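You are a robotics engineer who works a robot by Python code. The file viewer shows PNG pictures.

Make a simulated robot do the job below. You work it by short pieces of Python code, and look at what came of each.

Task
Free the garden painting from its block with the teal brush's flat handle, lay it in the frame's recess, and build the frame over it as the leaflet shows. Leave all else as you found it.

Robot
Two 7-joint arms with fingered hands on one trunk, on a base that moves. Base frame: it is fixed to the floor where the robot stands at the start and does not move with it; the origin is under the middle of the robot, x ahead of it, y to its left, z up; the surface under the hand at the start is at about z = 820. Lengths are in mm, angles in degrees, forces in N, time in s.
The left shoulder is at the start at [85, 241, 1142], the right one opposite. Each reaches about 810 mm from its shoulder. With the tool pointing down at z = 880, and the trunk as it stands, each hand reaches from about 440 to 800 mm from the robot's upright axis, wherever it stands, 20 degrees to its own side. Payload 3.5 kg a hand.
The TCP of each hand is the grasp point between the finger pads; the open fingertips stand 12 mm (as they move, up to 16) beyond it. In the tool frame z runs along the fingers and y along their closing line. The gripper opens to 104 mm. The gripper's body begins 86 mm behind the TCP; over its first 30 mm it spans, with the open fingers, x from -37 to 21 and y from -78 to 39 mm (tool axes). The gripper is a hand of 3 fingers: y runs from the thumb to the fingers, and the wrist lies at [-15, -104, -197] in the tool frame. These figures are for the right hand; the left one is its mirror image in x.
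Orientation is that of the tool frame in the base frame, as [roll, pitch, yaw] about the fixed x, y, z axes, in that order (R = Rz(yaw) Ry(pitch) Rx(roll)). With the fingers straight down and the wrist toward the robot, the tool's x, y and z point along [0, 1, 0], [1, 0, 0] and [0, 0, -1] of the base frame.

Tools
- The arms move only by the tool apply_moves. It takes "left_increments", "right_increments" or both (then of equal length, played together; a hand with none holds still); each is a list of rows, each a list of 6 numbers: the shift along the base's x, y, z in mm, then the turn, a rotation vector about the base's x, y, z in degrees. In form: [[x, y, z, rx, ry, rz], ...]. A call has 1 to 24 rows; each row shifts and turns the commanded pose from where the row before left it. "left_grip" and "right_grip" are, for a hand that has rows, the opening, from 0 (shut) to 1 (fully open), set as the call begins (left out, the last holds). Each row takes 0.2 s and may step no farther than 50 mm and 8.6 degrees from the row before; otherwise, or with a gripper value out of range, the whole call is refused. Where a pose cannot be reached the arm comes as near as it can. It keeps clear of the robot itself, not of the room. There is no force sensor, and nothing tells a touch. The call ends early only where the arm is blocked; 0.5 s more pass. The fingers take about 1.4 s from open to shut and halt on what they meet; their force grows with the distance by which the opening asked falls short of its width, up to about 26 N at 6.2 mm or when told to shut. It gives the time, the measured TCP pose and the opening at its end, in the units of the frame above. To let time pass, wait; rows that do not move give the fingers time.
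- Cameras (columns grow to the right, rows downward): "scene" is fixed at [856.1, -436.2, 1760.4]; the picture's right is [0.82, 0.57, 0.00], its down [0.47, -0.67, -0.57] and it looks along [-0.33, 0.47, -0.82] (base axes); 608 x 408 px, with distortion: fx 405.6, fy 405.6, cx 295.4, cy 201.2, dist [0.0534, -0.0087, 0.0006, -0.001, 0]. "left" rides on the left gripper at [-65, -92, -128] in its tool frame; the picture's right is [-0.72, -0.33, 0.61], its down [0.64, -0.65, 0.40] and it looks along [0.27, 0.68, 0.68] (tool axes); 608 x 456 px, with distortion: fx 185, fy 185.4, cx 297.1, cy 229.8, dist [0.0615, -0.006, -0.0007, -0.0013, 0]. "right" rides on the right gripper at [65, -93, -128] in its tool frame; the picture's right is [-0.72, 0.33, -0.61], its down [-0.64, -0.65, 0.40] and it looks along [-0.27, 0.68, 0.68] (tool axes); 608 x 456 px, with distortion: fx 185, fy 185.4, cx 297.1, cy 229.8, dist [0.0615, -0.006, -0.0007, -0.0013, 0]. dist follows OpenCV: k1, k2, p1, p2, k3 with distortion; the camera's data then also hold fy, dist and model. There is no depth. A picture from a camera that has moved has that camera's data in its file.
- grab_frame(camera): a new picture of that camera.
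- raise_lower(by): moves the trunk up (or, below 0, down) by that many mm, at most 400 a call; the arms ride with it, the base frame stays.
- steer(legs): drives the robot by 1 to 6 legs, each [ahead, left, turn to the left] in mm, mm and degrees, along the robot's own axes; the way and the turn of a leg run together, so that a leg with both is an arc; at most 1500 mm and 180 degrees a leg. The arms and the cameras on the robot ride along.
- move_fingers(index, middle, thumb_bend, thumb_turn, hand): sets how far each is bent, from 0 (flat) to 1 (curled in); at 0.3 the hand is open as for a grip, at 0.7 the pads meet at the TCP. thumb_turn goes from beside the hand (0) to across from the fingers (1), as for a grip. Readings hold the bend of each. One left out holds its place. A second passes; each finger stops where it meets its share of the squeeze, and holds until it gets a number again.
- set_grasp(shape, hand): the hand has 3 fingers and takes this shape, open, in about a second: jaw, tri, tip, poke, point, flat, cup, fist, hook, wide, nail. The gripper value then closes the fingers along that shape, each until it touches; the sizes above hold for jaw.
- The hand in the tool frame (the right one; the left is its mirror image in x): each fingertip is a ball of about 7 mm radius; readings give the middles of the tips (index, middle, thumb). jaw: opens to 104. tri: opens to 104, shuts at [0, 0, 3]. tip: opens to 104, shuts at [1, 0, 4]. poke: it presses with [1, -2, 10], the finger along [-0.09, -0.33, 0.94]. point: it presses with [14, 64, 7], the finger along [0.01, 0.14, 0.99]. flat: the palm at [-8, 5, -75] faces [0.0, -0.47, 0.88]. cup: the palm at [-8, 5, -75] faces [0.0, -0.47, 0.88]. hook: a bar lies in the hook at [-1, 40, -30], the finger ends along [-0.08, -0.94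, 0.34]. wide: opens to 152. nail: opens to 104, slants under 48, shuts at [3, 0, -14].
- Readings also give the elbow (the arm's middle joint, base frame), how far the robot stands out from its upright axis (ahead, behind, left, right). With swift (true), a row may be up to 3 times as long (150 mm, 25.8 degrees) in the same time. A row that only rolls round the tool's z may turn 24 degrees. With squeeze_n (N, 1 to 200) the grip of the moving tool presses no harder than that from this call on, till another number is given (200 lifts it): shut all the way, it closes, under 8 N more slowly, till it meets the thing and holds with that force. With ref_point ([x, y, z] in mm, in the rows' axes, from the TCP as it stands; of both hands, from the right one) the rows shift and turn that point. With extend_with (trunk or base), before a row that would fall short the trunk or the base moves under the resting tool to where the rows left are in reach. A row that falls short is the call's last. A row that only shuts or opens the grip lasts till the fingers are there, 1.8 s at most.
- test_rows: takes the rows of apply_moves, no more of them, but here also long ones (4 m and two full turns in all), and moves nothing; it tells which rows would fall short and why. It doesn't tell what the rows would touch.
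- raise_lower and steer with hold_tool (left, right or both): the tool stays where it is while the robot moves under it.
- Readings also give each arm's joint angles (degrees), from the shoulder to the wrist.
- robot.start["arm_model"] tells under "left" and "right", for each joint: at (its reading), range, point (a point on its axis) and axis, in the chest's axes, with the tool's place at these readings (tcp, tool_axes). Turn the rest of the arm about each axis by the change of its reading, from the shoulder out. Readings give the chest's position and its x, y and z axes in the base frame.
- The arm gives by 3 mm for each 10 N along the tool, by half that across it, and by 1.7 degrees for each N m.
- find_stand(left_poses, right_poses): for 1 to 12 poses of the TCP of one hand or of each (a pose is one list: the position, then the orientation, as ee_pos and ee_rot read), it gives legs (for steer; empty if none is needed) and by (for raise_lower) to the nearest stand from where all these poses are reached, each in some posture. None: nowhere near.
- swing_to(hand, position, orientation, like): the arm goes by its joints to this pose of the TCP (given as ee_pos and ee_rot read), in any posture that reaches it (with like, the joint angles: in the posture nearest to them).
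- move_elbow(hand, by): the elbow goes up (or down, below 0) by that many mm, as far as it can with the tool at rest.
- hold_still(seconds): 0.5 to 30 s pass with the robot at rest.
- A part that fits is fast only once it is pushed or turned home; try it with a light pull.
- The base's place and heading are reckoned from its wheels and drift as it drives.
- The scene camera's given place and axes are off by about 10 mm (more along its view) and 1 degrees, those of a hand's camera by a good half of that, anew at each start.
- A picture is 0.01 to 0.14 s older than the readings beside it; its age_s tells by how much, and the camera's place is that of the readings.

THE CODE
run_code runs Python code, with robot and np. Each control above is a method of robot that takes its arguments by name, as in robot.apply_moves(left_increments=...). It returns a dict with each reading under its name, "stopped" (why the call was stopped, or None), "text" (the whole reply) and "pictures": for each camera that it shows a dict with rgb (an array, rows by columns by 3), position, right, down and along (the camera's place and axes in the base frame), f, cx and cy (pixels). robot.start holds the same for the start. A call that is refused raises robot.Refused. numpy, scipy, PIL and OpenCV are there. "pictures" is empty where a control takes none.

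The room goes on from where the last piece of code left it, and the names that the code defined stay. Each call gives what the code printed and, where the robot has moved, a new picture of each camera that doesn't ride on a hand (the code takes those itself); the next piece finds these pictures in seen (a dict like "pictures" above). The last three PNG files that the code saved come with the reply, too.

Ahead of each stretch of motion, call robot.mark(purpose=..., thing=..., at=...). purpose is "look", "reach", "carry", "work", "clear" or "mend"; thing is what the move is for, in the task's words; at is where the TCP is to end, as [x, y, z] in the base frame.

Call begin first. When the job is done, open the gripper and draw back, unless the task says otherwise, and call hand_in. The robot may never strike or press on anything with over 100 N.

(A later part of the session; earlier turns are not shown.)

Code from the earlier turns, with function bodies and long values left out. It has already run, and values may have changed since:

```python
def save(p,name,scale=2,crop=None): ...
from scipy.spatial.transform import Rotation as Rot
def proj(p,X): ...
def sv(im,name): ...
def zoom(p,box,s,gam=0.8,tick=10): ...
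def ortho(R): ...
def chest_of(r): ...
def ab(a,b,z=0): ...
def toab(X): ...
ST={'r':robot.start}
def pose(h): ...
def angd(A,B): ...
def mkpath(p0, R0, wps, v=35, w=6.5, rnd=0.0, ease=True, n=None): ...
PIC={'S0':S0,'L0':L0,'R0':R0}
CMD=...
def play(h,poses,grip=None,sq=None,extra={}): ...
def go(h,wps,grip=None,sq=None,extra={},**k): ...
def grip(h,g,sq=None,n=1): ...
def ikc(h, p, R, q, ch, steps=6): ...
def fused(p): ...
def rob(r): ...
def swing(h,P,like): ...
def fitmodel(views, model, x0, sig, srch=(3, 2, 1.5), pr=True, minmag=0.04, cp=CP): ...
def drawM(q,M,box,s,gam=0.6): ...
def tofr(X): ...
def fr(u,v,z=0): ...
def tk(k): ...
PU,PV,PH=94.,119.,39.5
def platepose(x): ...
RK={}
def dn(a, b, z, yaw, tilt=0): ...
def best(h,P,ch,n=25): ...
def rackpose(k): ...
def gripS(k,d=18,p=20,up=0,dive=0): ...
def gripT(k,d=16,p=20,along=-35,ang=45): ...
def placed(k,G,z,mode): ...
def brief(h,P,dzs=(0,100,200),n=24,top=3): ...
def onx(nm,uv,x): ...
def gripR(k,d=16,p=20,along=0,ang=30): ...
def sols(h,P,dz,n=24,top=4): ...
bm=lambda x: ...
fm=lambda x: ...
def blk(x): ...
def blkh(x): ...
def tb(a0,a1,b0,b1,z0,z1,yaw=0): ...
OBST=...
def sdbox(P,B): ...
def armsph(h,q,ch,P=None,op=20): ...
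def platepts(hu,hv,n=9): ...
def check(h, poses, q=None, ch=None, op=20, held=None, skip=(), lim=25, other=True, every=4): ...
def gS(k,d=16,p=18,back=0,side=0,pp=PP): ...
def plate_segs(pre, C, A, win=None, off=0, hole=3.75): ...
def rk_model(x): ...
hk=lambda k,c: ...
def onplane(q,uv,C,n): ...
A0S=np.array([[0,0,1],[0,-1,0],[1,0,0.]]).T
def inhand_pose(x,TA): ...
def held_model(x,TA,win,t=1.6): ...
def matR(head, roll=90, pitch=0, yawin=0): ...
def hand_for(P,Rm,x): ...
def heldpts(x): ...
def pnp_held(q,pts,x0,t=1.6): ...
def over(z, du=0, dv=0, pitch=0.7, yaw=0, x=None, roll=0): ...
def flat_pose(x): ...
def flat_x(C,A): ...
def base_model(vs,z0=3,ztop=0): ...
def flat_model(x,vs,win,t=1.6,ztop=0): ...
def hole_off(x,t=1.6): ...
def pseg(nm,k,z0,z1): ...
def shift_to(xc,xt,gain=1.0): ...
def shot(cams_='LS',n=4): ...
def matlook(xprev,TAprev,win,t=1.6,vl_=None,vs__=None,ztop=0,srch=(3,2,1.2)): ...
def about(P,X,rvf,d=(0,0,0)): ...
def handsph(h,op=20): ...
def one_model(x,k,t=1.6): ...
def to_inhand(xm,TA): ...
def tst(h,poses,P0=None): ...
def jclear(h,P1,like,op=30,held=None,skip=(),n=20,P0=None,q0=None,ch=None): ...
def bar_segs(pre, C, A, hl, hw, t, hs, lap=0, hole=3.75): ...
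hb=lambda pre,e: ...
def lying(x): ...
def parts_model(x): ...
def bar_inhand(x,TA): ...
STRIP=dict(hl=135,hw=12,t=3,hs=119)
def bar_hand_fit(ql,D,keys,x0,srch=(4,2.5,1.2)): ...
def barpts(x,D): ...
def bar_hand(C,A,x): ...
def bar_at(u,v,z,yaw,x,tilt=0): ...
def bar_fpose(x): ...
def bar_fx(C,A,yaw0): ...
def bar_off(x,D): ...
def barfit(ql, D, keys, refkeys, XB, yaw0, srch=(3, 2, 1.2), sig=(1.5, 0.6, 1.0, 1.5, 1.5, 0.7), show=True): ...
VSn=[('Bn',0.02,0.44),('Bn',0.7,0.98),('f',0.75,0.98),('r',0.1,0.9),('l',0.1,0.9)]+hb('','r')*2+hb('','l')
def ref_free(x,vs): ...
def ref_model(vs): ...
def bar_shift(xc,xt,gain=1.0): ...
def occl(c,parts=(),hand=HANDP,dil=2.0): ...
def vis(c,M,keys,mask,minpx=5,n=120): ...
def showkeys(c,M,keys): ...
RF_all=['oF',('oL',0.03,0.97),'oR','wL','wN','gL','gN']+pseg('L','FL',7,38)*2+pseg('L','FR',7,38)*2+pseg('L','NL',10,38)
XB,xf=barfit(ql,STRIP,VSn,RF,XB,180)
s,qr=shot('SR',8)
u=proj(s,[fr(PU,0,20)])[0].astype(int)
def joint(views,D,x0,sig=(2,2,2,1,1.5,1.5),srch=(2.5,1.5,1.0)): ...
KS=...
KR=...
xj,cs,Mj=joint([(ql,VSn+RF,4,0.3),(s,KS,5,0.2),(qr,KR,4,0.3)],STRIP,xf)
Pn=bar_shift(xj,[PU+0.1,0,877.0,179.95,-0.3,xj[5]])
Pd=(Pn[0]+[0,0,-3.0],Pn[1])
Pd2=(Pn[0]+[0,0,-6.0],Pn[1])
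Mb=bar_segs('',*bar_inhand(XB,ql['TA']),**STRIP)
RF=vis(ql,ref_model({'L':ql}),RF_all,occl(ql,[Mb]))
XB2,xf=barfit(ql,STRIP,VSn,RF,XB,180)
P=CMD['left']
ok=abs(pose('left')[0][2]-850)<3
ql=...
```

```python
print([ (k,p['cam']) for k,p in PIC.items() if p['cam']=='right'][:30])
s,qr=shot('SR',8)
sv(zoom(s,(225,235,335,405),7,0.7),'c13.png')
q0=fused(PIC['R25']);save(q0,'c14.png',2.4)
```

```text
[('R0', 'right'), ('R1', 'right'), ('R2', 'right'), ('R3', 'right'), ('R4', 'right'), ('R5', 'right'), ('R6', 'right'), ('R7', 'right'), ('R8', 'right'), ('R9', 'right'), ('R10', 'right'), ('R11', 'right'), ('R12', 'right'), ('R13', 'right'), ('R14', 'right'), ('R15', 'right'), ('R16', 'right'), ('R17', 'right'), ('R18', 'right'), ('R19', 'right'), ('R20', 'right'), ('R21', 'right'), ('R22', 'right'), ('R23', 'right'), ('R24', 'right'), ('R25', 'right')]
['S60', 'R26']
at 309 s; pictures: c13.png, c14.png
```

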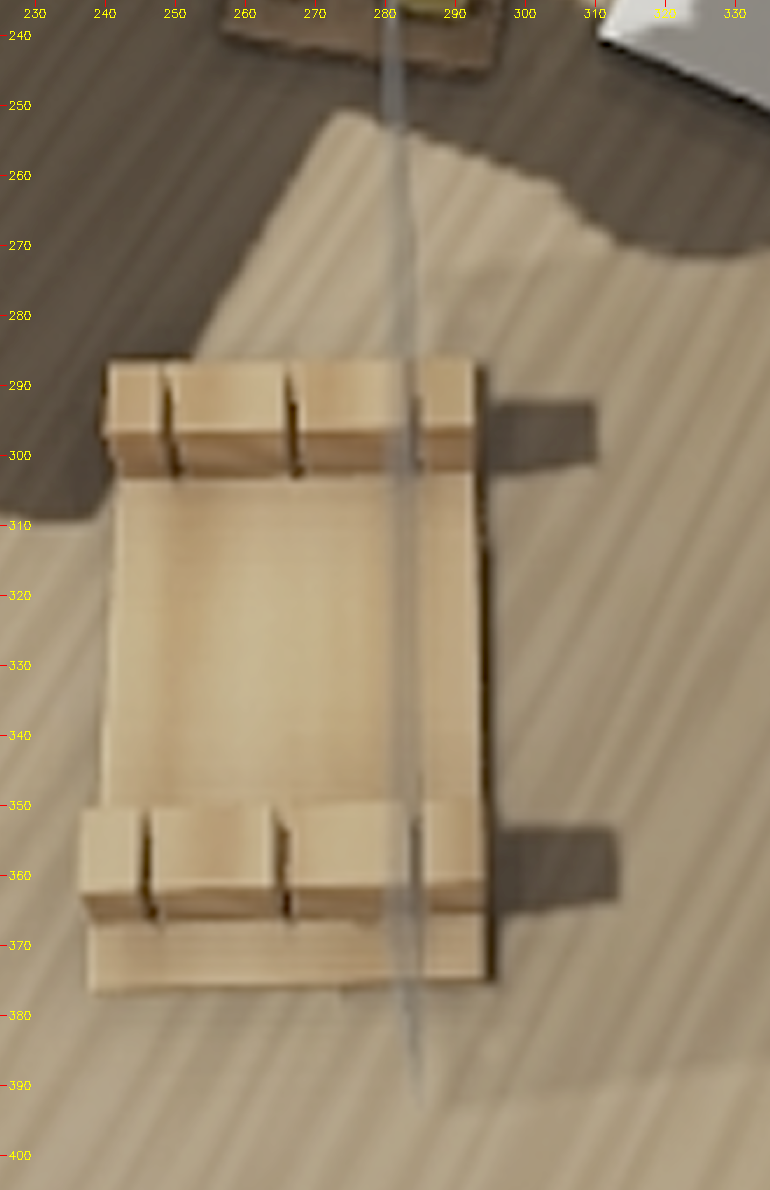

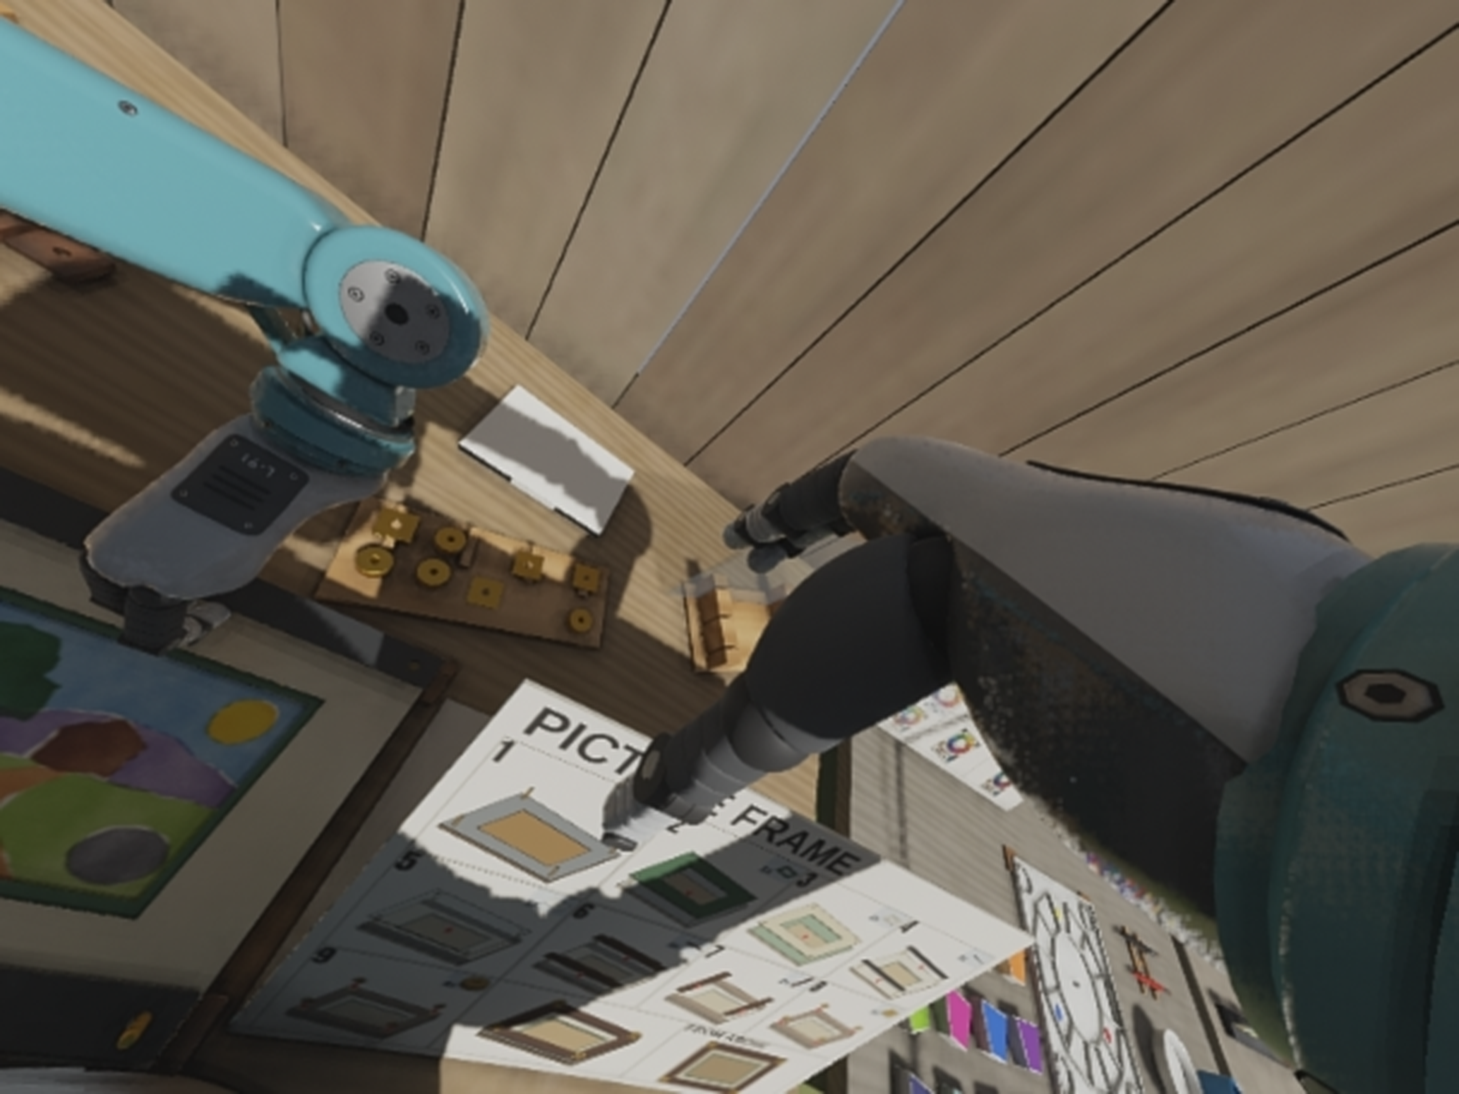

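```python
print(list(OBST.keys()))
ppn=np.array([0,0.5,2.])
for d,p in ((32,4),(32,0),(32,-6)):
    G=gS('pane',d,p,pp=ppn);print(d,p,np.round(toab(G[0]),1))
    sols('left',G,0,top=3)
sols('left',gS('pane',32,2,back=65,pp=ppn),0,top=3)
for nm in ('L82','L83','L84','L85','L86','L87','L88'):
    if nm in PIC: p=PIC[nm];print(nm,np.round(toab(p['tcp'][0])),p['q'],p['tips'])
```

```text
['table', 'frame', 'tray', 'rails', 'brush', 'block', 'fence', 'leaflet', 'gusset1', 'gusset1b', 'gusset2', 'postFL', 'postFR', 'postNL', 'postNR', 'pane', 'rack']
32 4 [ 591.2 -194.2  938.8]
    0 [79, 8, -85, 44, -9, 59, -17] m30 elb [ 399.  200. 1032.]
    0 [73, 7, -69, 44, -27, 61, -10] m29 elb [ 389.  196. 1011.]
    0 [64, 0, -40, 44, -60, 69, 0] m23 elb [368. 173. 980.]
32 0 [ 591.1 -194.2  938.8]
    0 [78, 11, -86, 53, -7, 50, -18] m34 elb [ 399.  219. 1029.]
    0 [89, 10, -111, 53, 25, 52, -33] m32 elb [ 412.  210. 1072.]
    0 [67, 8, -59, 53, -40, 55, -4] m30 elb [378. 207. 987.]
32 -6 [ 590.9 -194.3  938.8]
    0 [78, 15, -87, 63, -2, 38, -22] m38 elb [ 398.  238. 1027.]
    0 [66, 12, -64, 63, -37, 42, -3] m35 elb [375. 229. 981.]
    0 [54, 2, -34, 62, -73, 56, 10] m24 elb [339. 188. 938.]
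    0 [78, 25, -89, 70, -4, 47, -20] m48 elb [ 393.  290. 1033.]
    0 [55, 15, -44, 70, -56, 60, 7] m38 elb [346. 256. 945.]
    0 [94, 22, -117, 70, 31, 51, -40] m29 elb [ 413.  274. 1095.]
L82 [269. 259. 873.] [  40.6   88.7  -98.5  104.6  -14.6   41.  -147.6] [[-4.4, 4.9, 3.6], [10.5, 4.1, 2.5], [-0.5, -5.3, 2.7]]
L83 [271. 260. 870.] [  41.1   93.5  -95.1  114.3  -34.9   29.5 -128.4] [[-5.2, 5.9, 3.3], [10.0, 5.6, 5.1], [0.2, -4.6, 3.3]]
L84 [270. 308. 877.] [ 44.7 101.9 -88.5 125.4 -83.5  37.2 -76.6] [[-6.2, 11.4, 3.9], [10.6, 10.0, 3.5], [0.8, -10.3, 1.6]]
L85 [ 523. -155.  941.] [ 55.9  16.1 -60.6  64.1 -39.2  56.3  -7.3] [[-6.5, 15.8, 3.6], [11.2, 15.4, 4.1], [1.5, -15.6, 3.2]]
L86 [ 545. -198.  940.] [ 61.    4.7 -60.2  45.8 -38.8  61.1 -11.4] [[-6.5, 15.8, 3.6], [11.2, 15.4, 4.1], [1.5, -15.6, 3.2]]
L87 [ 545. -197.  940.] [ 60.9   4.8 -60.2  46.  -38.9  61.  -11.3] [[-6.0, 6.1, 5.7], [11.2, 7.2, 4.2], [0.4, -5.0, 3.2]]
L88 [ 546. -200. 1015.] [ 65.6  10.4 -61.5  60.9 -40.   53.7   1.4] [[-6.2, 4.1, 4.1], [10.4, 6.5, 4.2], [0.4, -5.0, 3.2]]
at 309 s; pictures: none, as the robot has not moved
```

```python
q=fused(PIC['L88']);C,A=rackpose('pane');M=plate_segs('',C,A)
print({k:np.round(proj(q,np.array(M[k][:2]))).tolist() for k in 'nfbt'})
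save(q,'c15.png',2.4)
q=fused(PIC['L89']);save(q,'c16.png',2.4)
```

```text
{'n': [[641.0, 41.0], [271.0, 315.0]], 'f': [[540.0, 267.0], [389.0, 345.0]], 'b': [[641.0, 41.0], [540.0, 267.0]], 't': [[271.0, 315.0], [389.0, 345.0]]}
at 309 s; pictures: c15.png, c16.png
```

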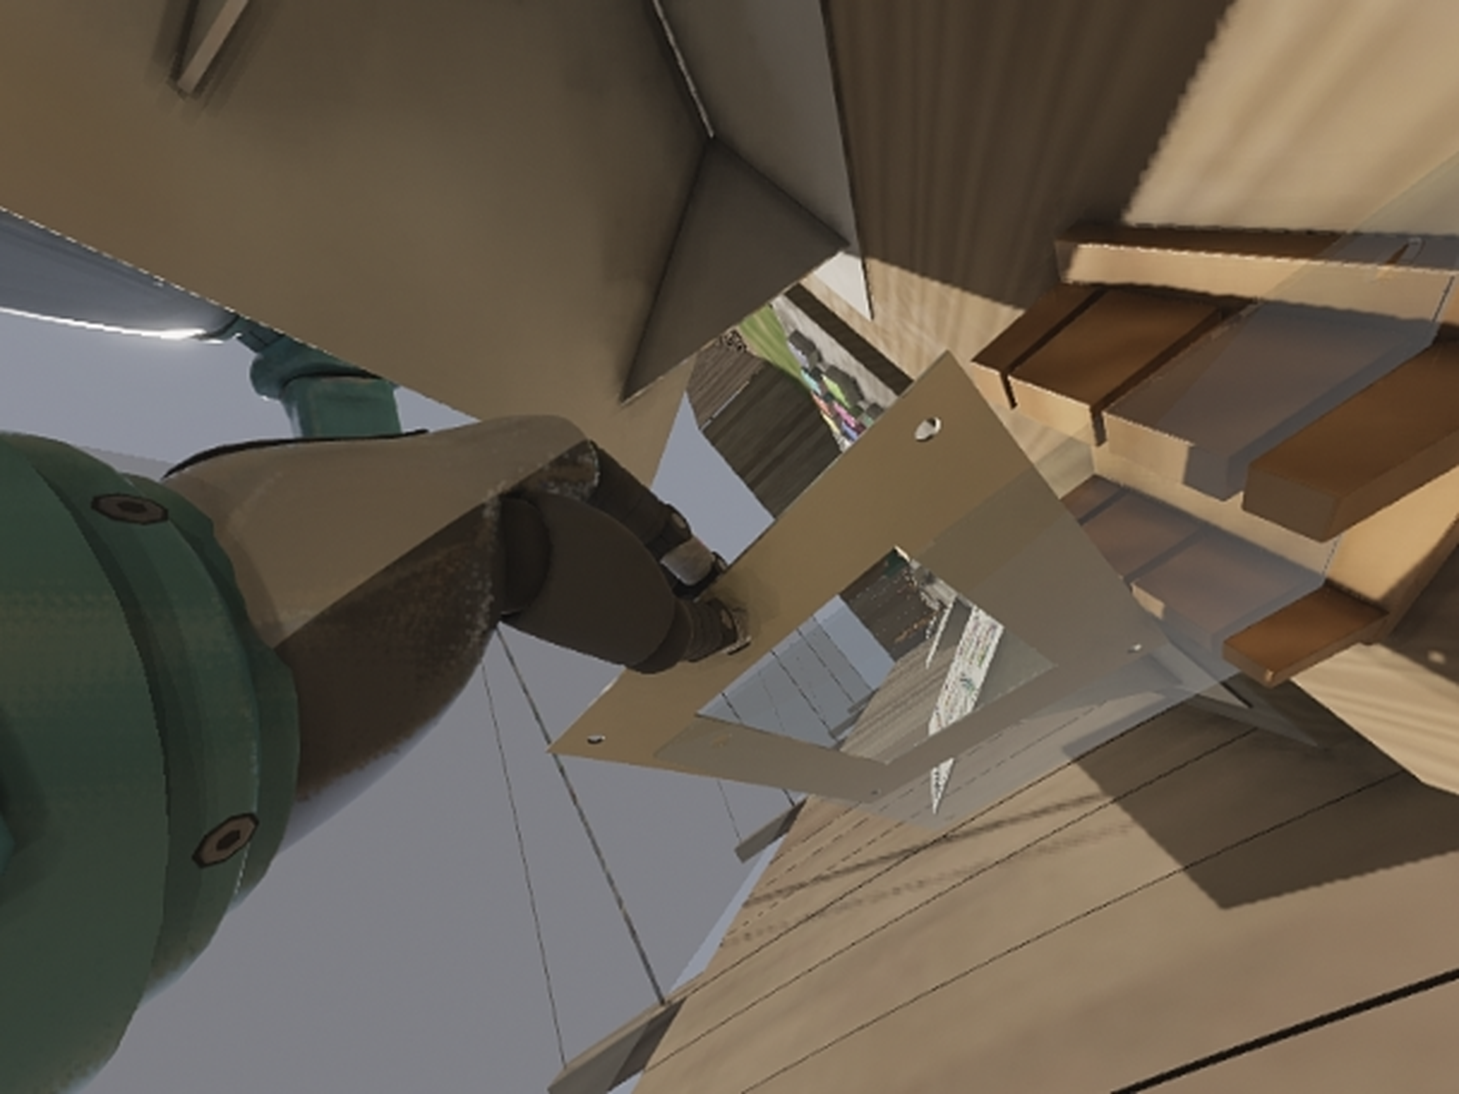

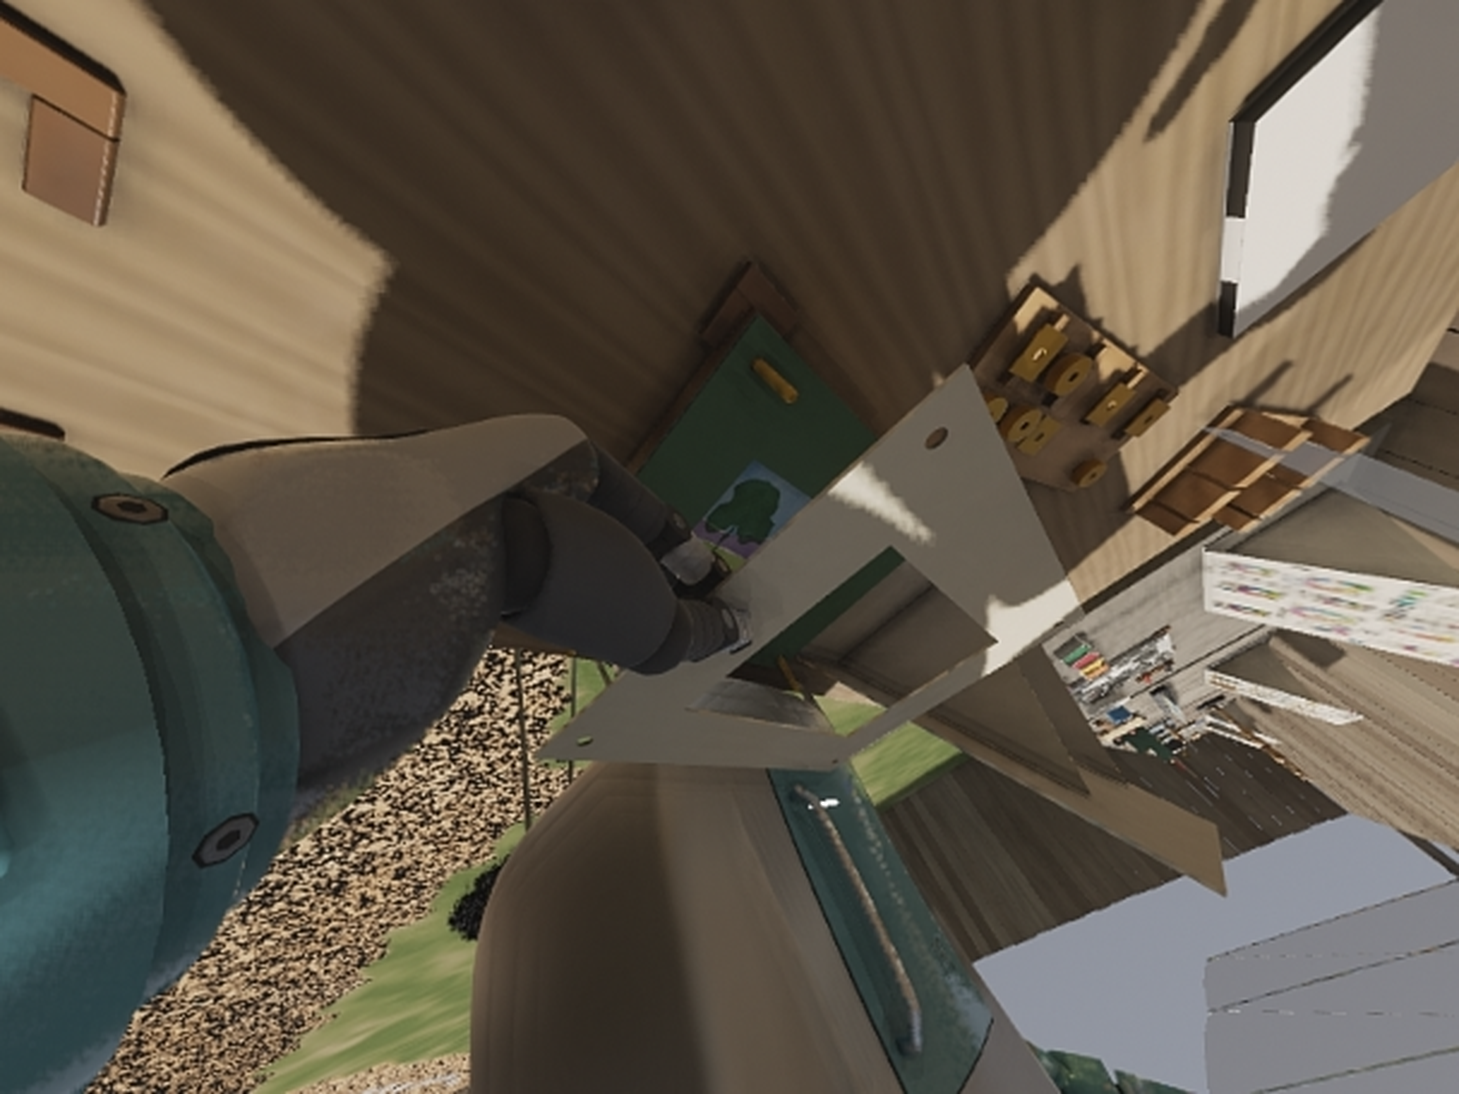

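```python
Gp=gS('pane',32,0,back=85,pp=ppn);print(np.round(toab(Gp[0])))
P=CMD['left'];Pl=(P[0]+ab(5,0,60),P[1]);ch=chest_of(ST['r'])
q0,e=ikc('left',*Pl,np.array(ST['r']['left_joint angles']),ch,1)
q1=jclear('left',Gp,[65,22,-62,75,-35,48,-5],op=20,q0=q0)
# a direct row path for comparison
for wps in ([Pl,(ab(450,40,965),ortho(Rot.from_rotvec(Rot.from_matrix(Gp[1]@P[1].T).as_rotvec()*0.5).as_matrix()@P[1])),Gp],):
    po=mkpath(*P,wps,v=42,w=7.8,rnd=1.5);print(len(po),angd(P[1],Gp[1]),tst('left',po))
    check('left',po,op=20,every=2)
```

```text
[ 551. -119.  939.]
[ 62.  27. -64.  78. -34.  48.  -2.] 0.0002 [[369, 149, 911], [435, 103, 880], [510, 65, 869], [582, 34, 879], [642, 9, 907], [680, -14, 945], [693, -38, 983], [681, -64, 1008], [648, -91, 1012], [602, -111, 989], [551, -119, 939]]
{'tray': (10.1, np.float64(0.2), 'h0'), 'block': (28.0, np.float64(1.0), 'h18')}
15 93.92038791317063 every row is in reach
   0 [365 149 869] [  83   46  -83  112  113 -100 -103] 0.0
   2 [381 132 915] [  95   48  -88  112  122  -94 -108] 0.0
   4 [407  98 936] [ 100   50  -91  110  127  -83 -117] 0.0
   6 [434  62 954] [  88   51  -75  109  125  -78 -121] 0.0
   8 [463  19 960] [  74   48  -61  106  121  -71 -128] 0.0
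   10 [496 -33 953] [  59   38  -47   99  115  -67 -137] 0.0
   12 [530 -85 944] [  48   22  -35   89  109  -66 -152] 0.0
   14 [ 551 -119  939] [  44    8  -23   78  103  -71 -164] 0.0
  clearances {'frame': (9.0, 14, 'fore'), 'postFL': (2.4, 13, 'fore')}
at 309 s; pictures: scene
```

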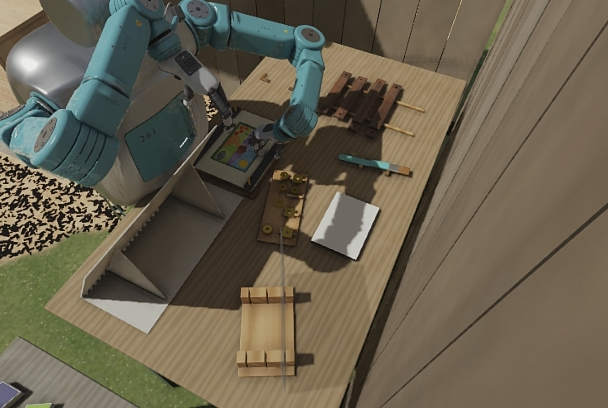

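```python
Pl=(P[0]+ab(0,0,45),P[1]);Pl2=(ab(385,115,950),P[1])
po=mkpath(*P,[Pl,Pl2],v=36,rnd=0.8);print(tst('left',po))
q0=check('left',po,op=28,every=2)
q1=jclear('left',Gp,[65,22,-62,75,-35,48,-5],op=28,q0=q0)
play('left',po)
robot.mark(purpose='reach',thing='clear pane',at=[float(x) for x in gS('pane',32,0,pp=ppn)[0]])
q1=jclear('left',Gp,[68,25,-68,78,-30,48,-6],op=28)
```

```text
every row is in reach
   0 [364 149 865] [  82   46  -83  112  112 -100 -104] 0.0
   2 [372 136 917] [  96   44  -91  111  122  -98 -103] 0.0
   4 [385 115 950] [ 108   39  -99  106  131  -95 -105] 0.0
  clearances {'frame': (15.3, 0, 'h1')}
[ 62.  27. -64.  78. -34.  48.  -2.] 0.0002 [[385, 115, 950], [454, 72, 916], [527, 31, 905], [595, -4, 916], [647, -34, 944], [678, -58, 979], [685, -79, 1011], [670, -97, 1030], [638, -112, 1026], [596, -121, 995], [551, -119, 939]]
{'pane': (23.6, np.float64(0.9), 'h0'), 'block': (28.0, np.float64(1.0), 'h18')}
t 310.5 stopped None base [-1.9, -2.5, 0.1] chest [64.6, -0.8, 1147.1]
  left [367.5, 163.8, 950.7] [179.6, 0.7, -82.0] w 27.5 q [93.5, 37.9, -80.7, 105.4, 123.2, -104.9, -97.9] elb [335.7, 400.8, 1116.0]
  ab [386.7 111.1 950.7] err [ 1.7 -3.9  0.7] [-0.09 -0.18  0.1 ]
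[ 65.  28. -68.  77. -29.  47.  -5.] 0.0001 [[385, 110, 950], [447, 65, 917], [518, 29, 902], [587, 1, 906], [646, -20, 928], [684, -39, 960], [697, -58, 992], [685, -79, 1013], [652, -100, 1014], [605, -116, 989], [551, -119, 939]]
{'pane': (28.4, np.float64(0.9), 'h4'), 'block': (27.9, np.float64(1.0), 'h18')}
at 310 s; pictures: scene
```

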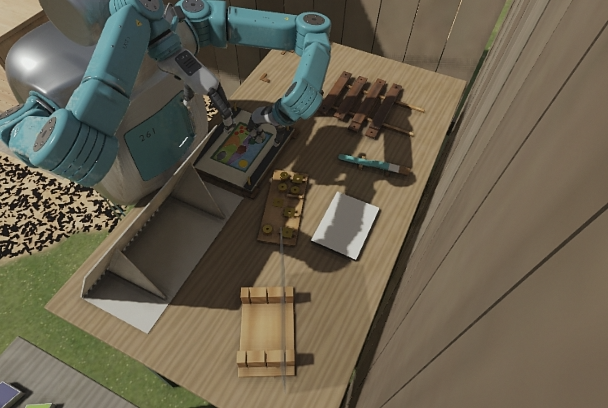

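```python
Gp=gS('pane',32,0,back=100,pp=ppn)
q1=jclear('left',Gp,[68,28,-70,80,-28,46,-6],op=28)
swing('left',Gp,q1)
ql,s=shot('LS');C,A=rackpose('pane');M={**plate_segs('',C,A,off=1)}
sv(drawM(ql,M,(230,150,520,420),4.4,0.6),'c17.png')
```

```text
[ 65.  31. -69.  81. -27.  46.  -6.] 0.0001 [[385, 110, 950], [445, 67, 916], [514, 32, 900], [582, 6, 903], [640, -14, 923], [677, -31, 954], [691, -50, 985], [679, -70, 1007], [646, -89, 1009], [599, -104, 986], [544, -106, 939]]
{}
t 314.6 stopped None base [-1.9, -2.5, 0.1] chest [65.3, 1.1, 1145.5]
  left [554.1, -30.2, 939.3] [-82.6, -88.6, -151.4] w 27.5 q [64.0, 30.8, -68.4, 81.2, -27.7, 45.6, -5.7] elb [311.2, 372.3, 989.0]
  ab [ 544.5 -107.   939.3] err [ 0.1 -1.3  0.5] [-0.14 -0.12  0.17]
['L114', 'S61']
at 315 s; pictures: scene, c17.png
```

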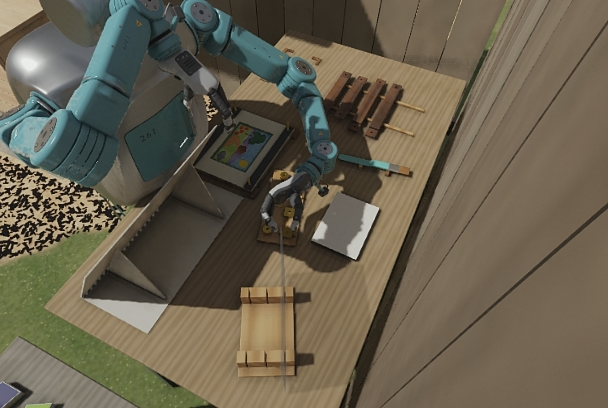

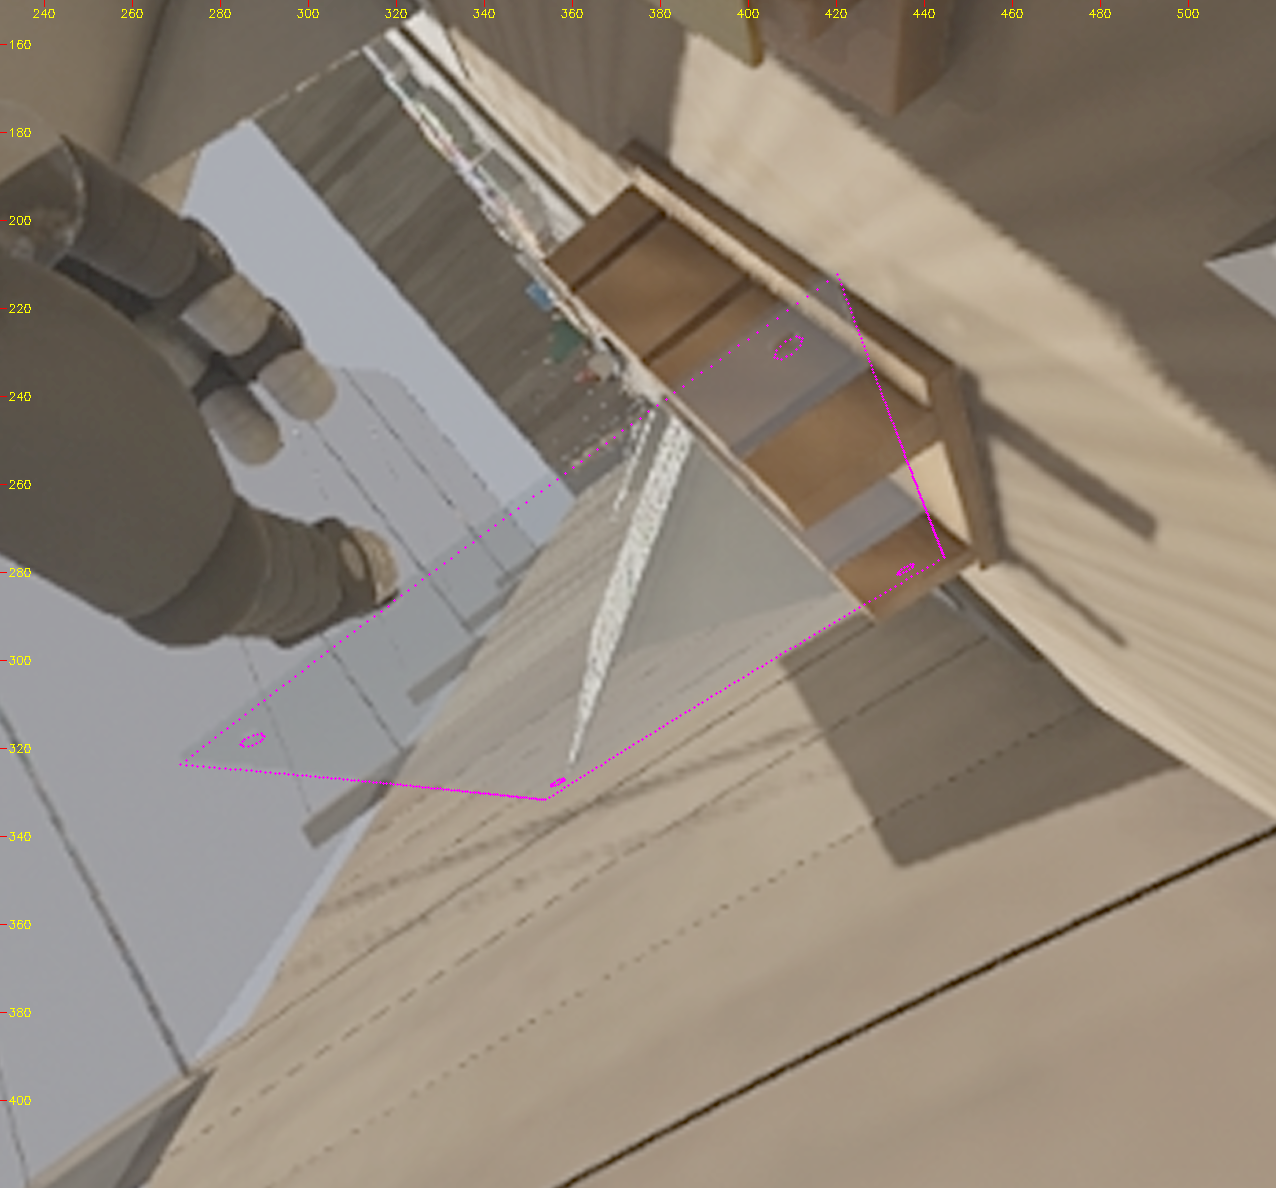

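```python
def pane_rack(x):
    T,A=platepose(x);C=T+A[:,0]*135+A[:,2]*110
    return {**plate_segs('',C,A,off=1),**plate_segs('N',C,A,off=-1)}
x,cs=fitmodel([(ql,[('Nn',0.01,0.2),('Nn',0.3,0.55),('Nn',0.7,0.98),('t',0.02,0.95),('b',0.01,0.08),('f',0.4,0.95)]+hk('','nb'),4,0.4),(s,[('Nt',0.3,0.95)],6,0.3)],pane_rack,RK['pane'],[2,2,0.5,0.3,0.5],srch=(2.5,1.5,1.2),minmag=0.02,cp={'left':(0.01,0.01),'scene':(2,0.1)})
print(np.round(RK['pane'],1))
if np.abs(x-RK['pane'])[:3].max()<4:
    RK['pane']=x;G=gS('pane',26,0,pp=ppn);po=mkpath(*CMD['left'],[gS('pane',26,0,back=40,pp=ppn)],v=22)[:-1];po+=mkpath(*po[-1],[G],v=11)
    print(tst('left',po));check('left',po,op=20,every=4,skip=('pane',))
```

```text
x [578.2, -167.55, 828.51, -62.09, 1.36]
sd [0.26, 0.82, 0.31, 0.08, 0.13]
    left [0.0, 0.0, 0.0, -0.0, 0.0, 0.0] [0.3, -0.06, 0.1, 0.01, 0.16, 0.01, -0.42, -0.6, 0.16, 0.47, 0.61, 0.16, -0.1]
    scene [-1.79, -1.3, 0.05, -0.04, 0.06, 0.03] [0.02]
[ 578.9 -166.7  828.8  -62.2    1.3]
every row is in reach
   0 [ 549 -114  939] [ 67  30 -73  79 -23  45  -9] 0.0
   4 [ 571 -158  939] [ 72  20 -78  67 -18  46 -12] 0.0
   8 [ 588 -190  938] [ 75  12 -80  55 -15  49 -14] 0.0
  clearances {'block': (21.7, 5, 'h18')}
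at 315 s; pictures: scene
```

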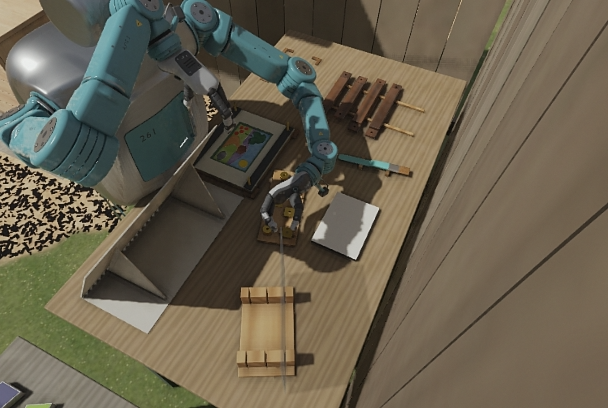

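```python
XU=np.array([-3,1,-9,0,-10,1.5]);XM=np.array([-3,-1,-9,-12,-12,1]);XFl=np.array([-3,-2.5,-9,-17,-12,0])
def carry_wps(XM,XFl):
    return [hand_for(ab(575,-168,1035),matR(-62,45,4),XM),hand_for(ab(548,-100,1030),matR(-70,88,6),XFl),hand_for(ab(500,100,1010),matR(-86,90,7),XFl),hand_for(ab(430,275,990),matR(-90,90,9),XFl)]
Pa=(G[0]+np.array([0,0,66.]),G[1]);wps=carry_wps(XM,XFl)
pc=mkpath(*Pa,wps,v=40,w=7.5,rnd=1.0);print(len(pc))
q=check('left',pc,q=[70,12,-66,62,-33,50,0],op=0,held=heldpts(XFl),skip=('pane',),every=3)
print(tst('left',[G,Pa]+pc[1::2]+pc[-1:]))
for dz in (50,100):
    print('droop');sols('left',over(915,0,7,9,x=XFl),dz,top=2)
    print('level');sols('left',over(873.6,0,0,0,x=np.array([-3,4,-9,18,-12,0])),dz,top=2)
```

```text
24
   0 [ 587 -189 1007] [ 77  16 -71  66 -30  45   0] 0.0
   3 [ 582 -183 1023] [ 83  21 -79  77 -34  34  -9] 0.0
   6 [ 575 -173 1037] [ 82  25 -75  87 -59  29  -4] 0.0
   9 [ 561 -142 1034] [ 81  31 -74  95 -73  32 -11] 0.0
   12 [ 545 -102 1029] [ 80  38 -73 103 -81  36 -22] 0.0
   15 [ 518    2 1018] [ 76  55 -69 107 -58  45 -52] 0.0
   18 [ 487  113 1007] [ 72  70 -68 104 -40  61 -76] 0.0
   21 [444 220 994] [ 64  85 -65 101 -32  73 -93] 0.0
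   23 [425 267 989] [  50   90  -55   98  -29   80 -101] 0.0
  clearances {'table': (21.3, 0, 'held'), 'rack': (-22.7, 0, 'held'), 'gusset1': (2.0, 20, 'held'), 'gusset1b': (24.5, 20, 'held')}
every row is in reach
droop
    50 [39, 100, -85, 113, -22, 56, -135] m30 elb [ 135.  529. 1214.]
    50 [80, 102, -120, 113, -32, 60, -127] m27 elb [ 107.  531. 1190.]
level
    50 [-10, 113, -41, 129, 144, -25, 63] m14 elb [ 194.  503. 1282.]
    50 [89, -9, 120, 129, 94, 99, 141] m14 elb [ 393.  167. 1131.]
droop
    100 [48, 90, -98, 104, -22, 56, -138] m34 elb [ 145.  527. 1220.]
    100 [18, 90, -69, 104, -22, 56, -138] m34 elb [ 145.  527. 1221.]
level
    100 [-26, 100, -26, 121, 126, -29, 77] m23 elb [ 172.  521. 1265.]
    100 [-6, 96, -42, 121, 119, -34, 82] m23 elb [ 153.  526. 1251.]
at 315 s; pictures: scene
```

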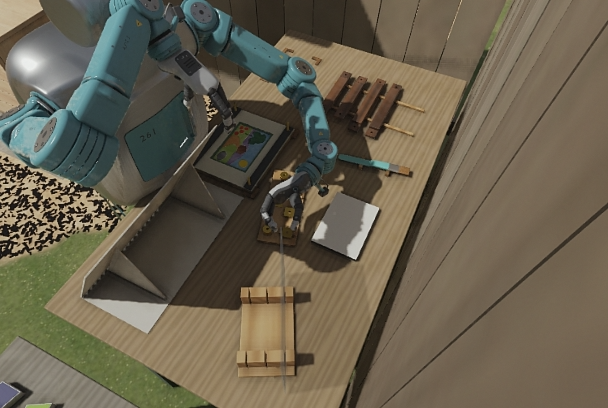

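```python
play('left',po,grip=0.2,sq=200)
ql,=shot('L',3);C,A=rackpose('pane');T,Ah=ql['TA'];d=(T-C)@A;print('TCP in pane',np.round(d,1),ST['r']['left_fingertips'])
sv(drawM(ql,plate_segs('',C,A,off=1),(200,120,480,380),4.6,0.6),'c18.png')
```

```text
t 316.8 stopped None base [-1.9, -2.5, 0.1] chest [65.2, 1.1, 1145.5]
  left [607.2, -105.6, 938.7] [-82.6, -88.6, -151.5] w 21.6 q [70.1, 11.3, -68.7, 55.2, -28.5, 51.3, -8.2] elb [349.9, 273.4, 998.4]
  ab [ 586.6 -189.1  938.7] err [-1.   0.7  0.2] [-0.15 -0.11 -0.01]
['L115']
TCP in pane [-112.3    0.9    0.8] [[-6.7, 16.9, 4.7], [11.3, 18.0, 3.7], [-0.3, -17.4, 2.3]]
at 317 s; pictures: scene, c18.png
```

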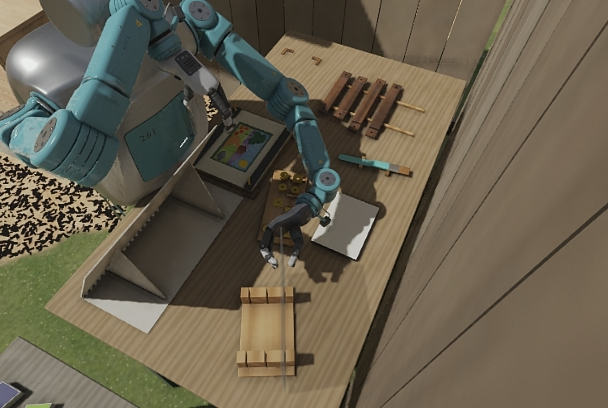

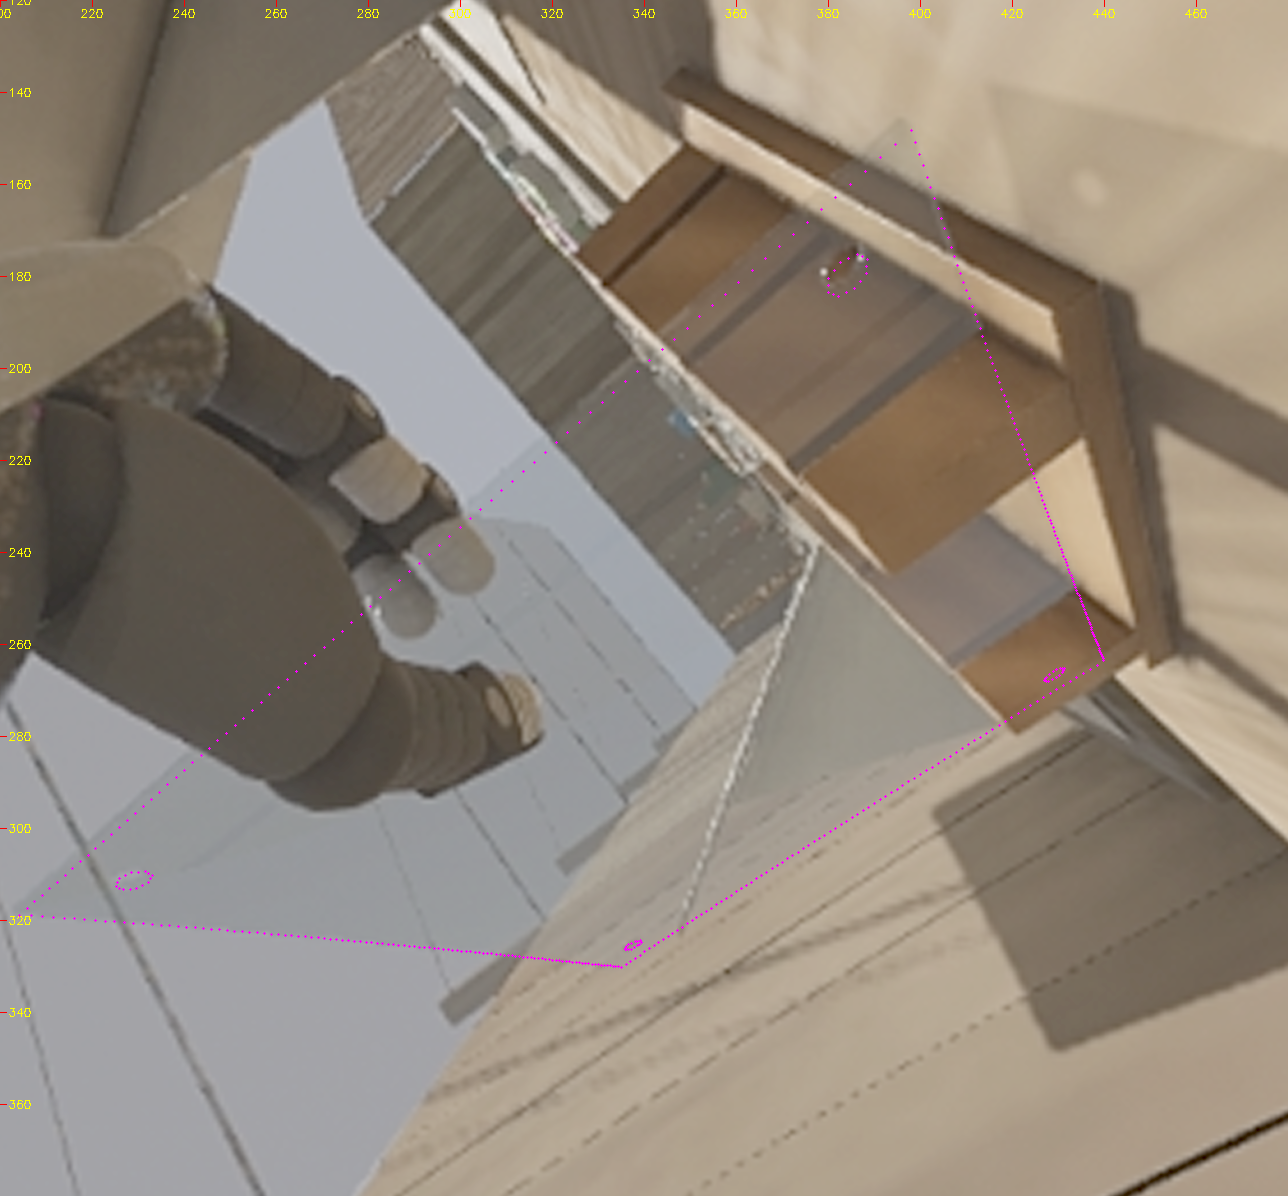

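```python
grip('left',0.0,200);ql0,=shot('L',2)
robot.mark(purpose='carry',thing='clear pane',at=[float(x) for x in fr(0,112,42)])
P=CMD['left']
def inplane(P,deg,up): # far end up by deg, about the pinch
    D=Rot.from_rotvec(-A[:,1]*np.radians(deg)).as_matrix();return P[0]+A[:,2]*up,ortho(D@P[1])
print((Rot.from_rotvec(-A[:,1]*0.1).as_matrix()@A[:,0])[2])
play('left',[inplane(P,1,5),inplane(P,3,14),inplane(P,5,25),inplane(P,6,32)]);print(ST['r']['left_fingertips'])
ql,s=shot('LS',2)
T,Ah=ql0['TA'];x0=np.r_[Ah.T@(C-A[:,0]*120-T),np.degrees(Rot.from_matrix(Ah.T@A@A0S.T).as_rotvec())];print('at the grasp',np.round(x0,1))
sv(drawM(ql,{k:v for k,v in held_model(x0,ql['TA'],None,2).items() if k[0]!='N'},(170,110,490,380),4.2,0.6),'c19.png')
```

```text
t 318.5 stopped None base [-1.9, -2.5, 0.1] chest [65.3, 1.1, 1145.5]
  left [607.3, -105.7, 938.4] [-82.0, -88.7, -152.1] w 0.2 q [70.1, 11.3, -68.8, 55.2, -28.5, 51.3, -8.1] elb [348.8, 275.3, 996.4]
  ab [ 586.7 -189.2  938.4] err [-0.9  0.6 -0.1] [-0.19 -0.02 -0.01]
  tips [[-5.8, 4.4, 3.6], [11.0, 3.6, 2.5], [0.6, -6.8, 3.5]] bend [0.7, 0.71, 0.7, 1.0]
['L116']
0.0998053130150014
t 319.7 stopped None base [-1.9, -2.5, 0.1] chest [65.3, 1.1, 1145.5]
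  left [608.2, -104.2, 971.8] [-13.2, -84.1, 138.9] w 0.2 q [69.7, 11.7, -65.5, 57.6, -27.3, 51.7, -11.0] elb [349.1, 277.0, 1001.6]
  ab [ 587.8 -187.8  971.8] err [0.9 2.3 1.3] [ 0.22  0.13 -0.13]
[[-5.8, 4.4, 3.6], [12.4, 5.4, 4.1], [0.6, -6.8, 3.5]]
['L117', 'S62']
at the grasp [-0.5  0.9 -7.9  0.  -0.2  0.1]
at 320 s; pictures: scene, c19.png
```

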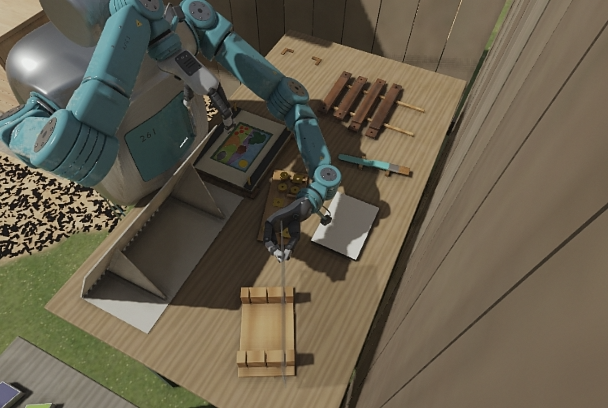

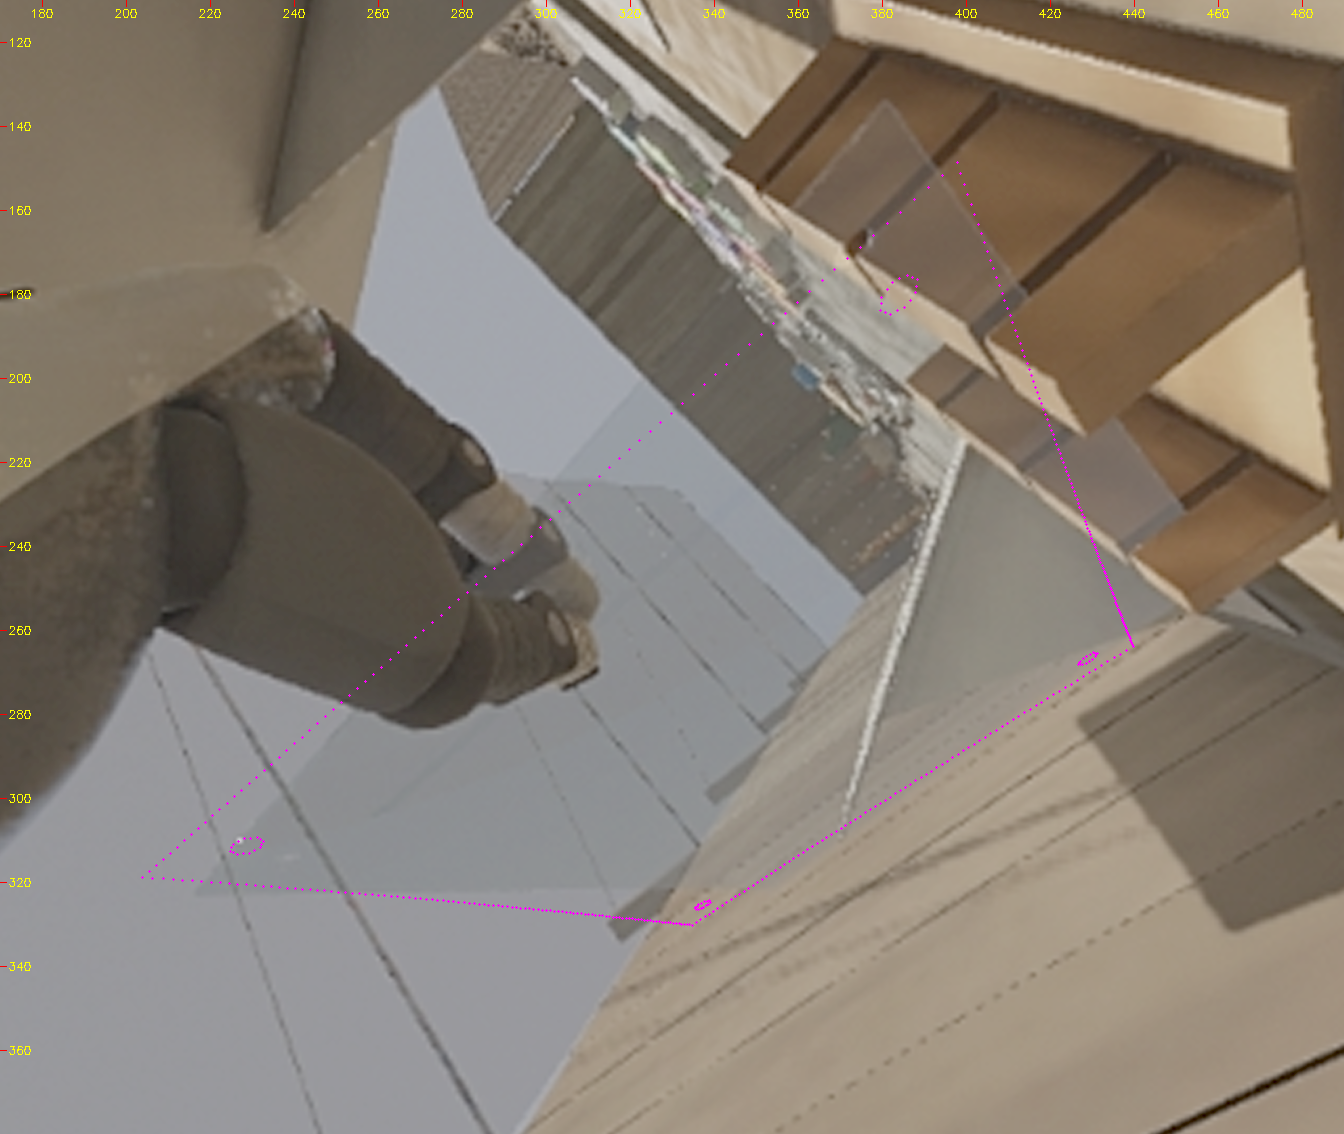

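```python
xi=x0.copy();xi[4]=-14
xi=pnp_held(ql,[((-135,-110),(381.5,134.5)),((-135,110),(215.5,322.5)),((135,-110),(456,252)),((-119,-94),(374.5,167.5))],xi,2)
KP=[('Nn',0.01,0.2),('Nn',0.3,0.45),('Nn',0.8,0.98),('t',0.02,0.9),('b',0.01,0.2),('b',0.55,0.8),('f',0.05,0.9)]
XP,cs=fitmodel([(ql,KP,4,0.4),(s,[('Nt',0.3,0.95)],6,0.3)],lambda x:held_model(x,ql['TA'],None,2),xi,[3,1,3,2,3,2],srch=(3,2,1.2),minmag=0.015,cp={'left':(0.1,0.03),'scene':(1.5,0.1)})
Cp,Ap=inhand_pose(XP,ql['TA']);print('in rack axes',[np.round((Cp+Ap@np.array([l,0,-110])-C)@A+[0,0,110],1) for l in (-135,-75,75,105,135)])
sv(drawM(cs[0],{k:v for k,v in held_model(XP,ql['TA'],None,2).items() if k[0]!='N'},(170,110,490,380),4.2,0.6),'c20.png')
sv(zoom(s,(245,205,325,405),6,0.7),'c21.png')
```

```text
pnp [-1.7  4.  -6.6  2.6 -5.9 -3.4] [ 0.5 -0.2  0.2  0.  -0.   0.1 -0.6  0.2]
x [-0.49, 2.12, -7.18, 1.95, -8.19, -1.39]
sd [0.4, 0.46, 0.47, 0.11, 0.2, 0.21]
    left [-0.01, -0.01, -0.0, -0.0, 0.0, -0.0] [-0.08, 0.0, 0.13, -0.14, 0.06, -1.81, -0.05]
    scene [-1.55, -1.2, 0.0, -0.06, 0.08, 0.07] [0.17]
in rack axes [array([-138.6,   -3.3,   33.4]), array([-78.6,  -1.5,  30.8]), array([71.2,  3. , 24.5]), array([101.1,   3.9,  23.2]), array([131.1,   4.8,  21.9])]
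at 320 s; pictures: c20.png, c21.png
```

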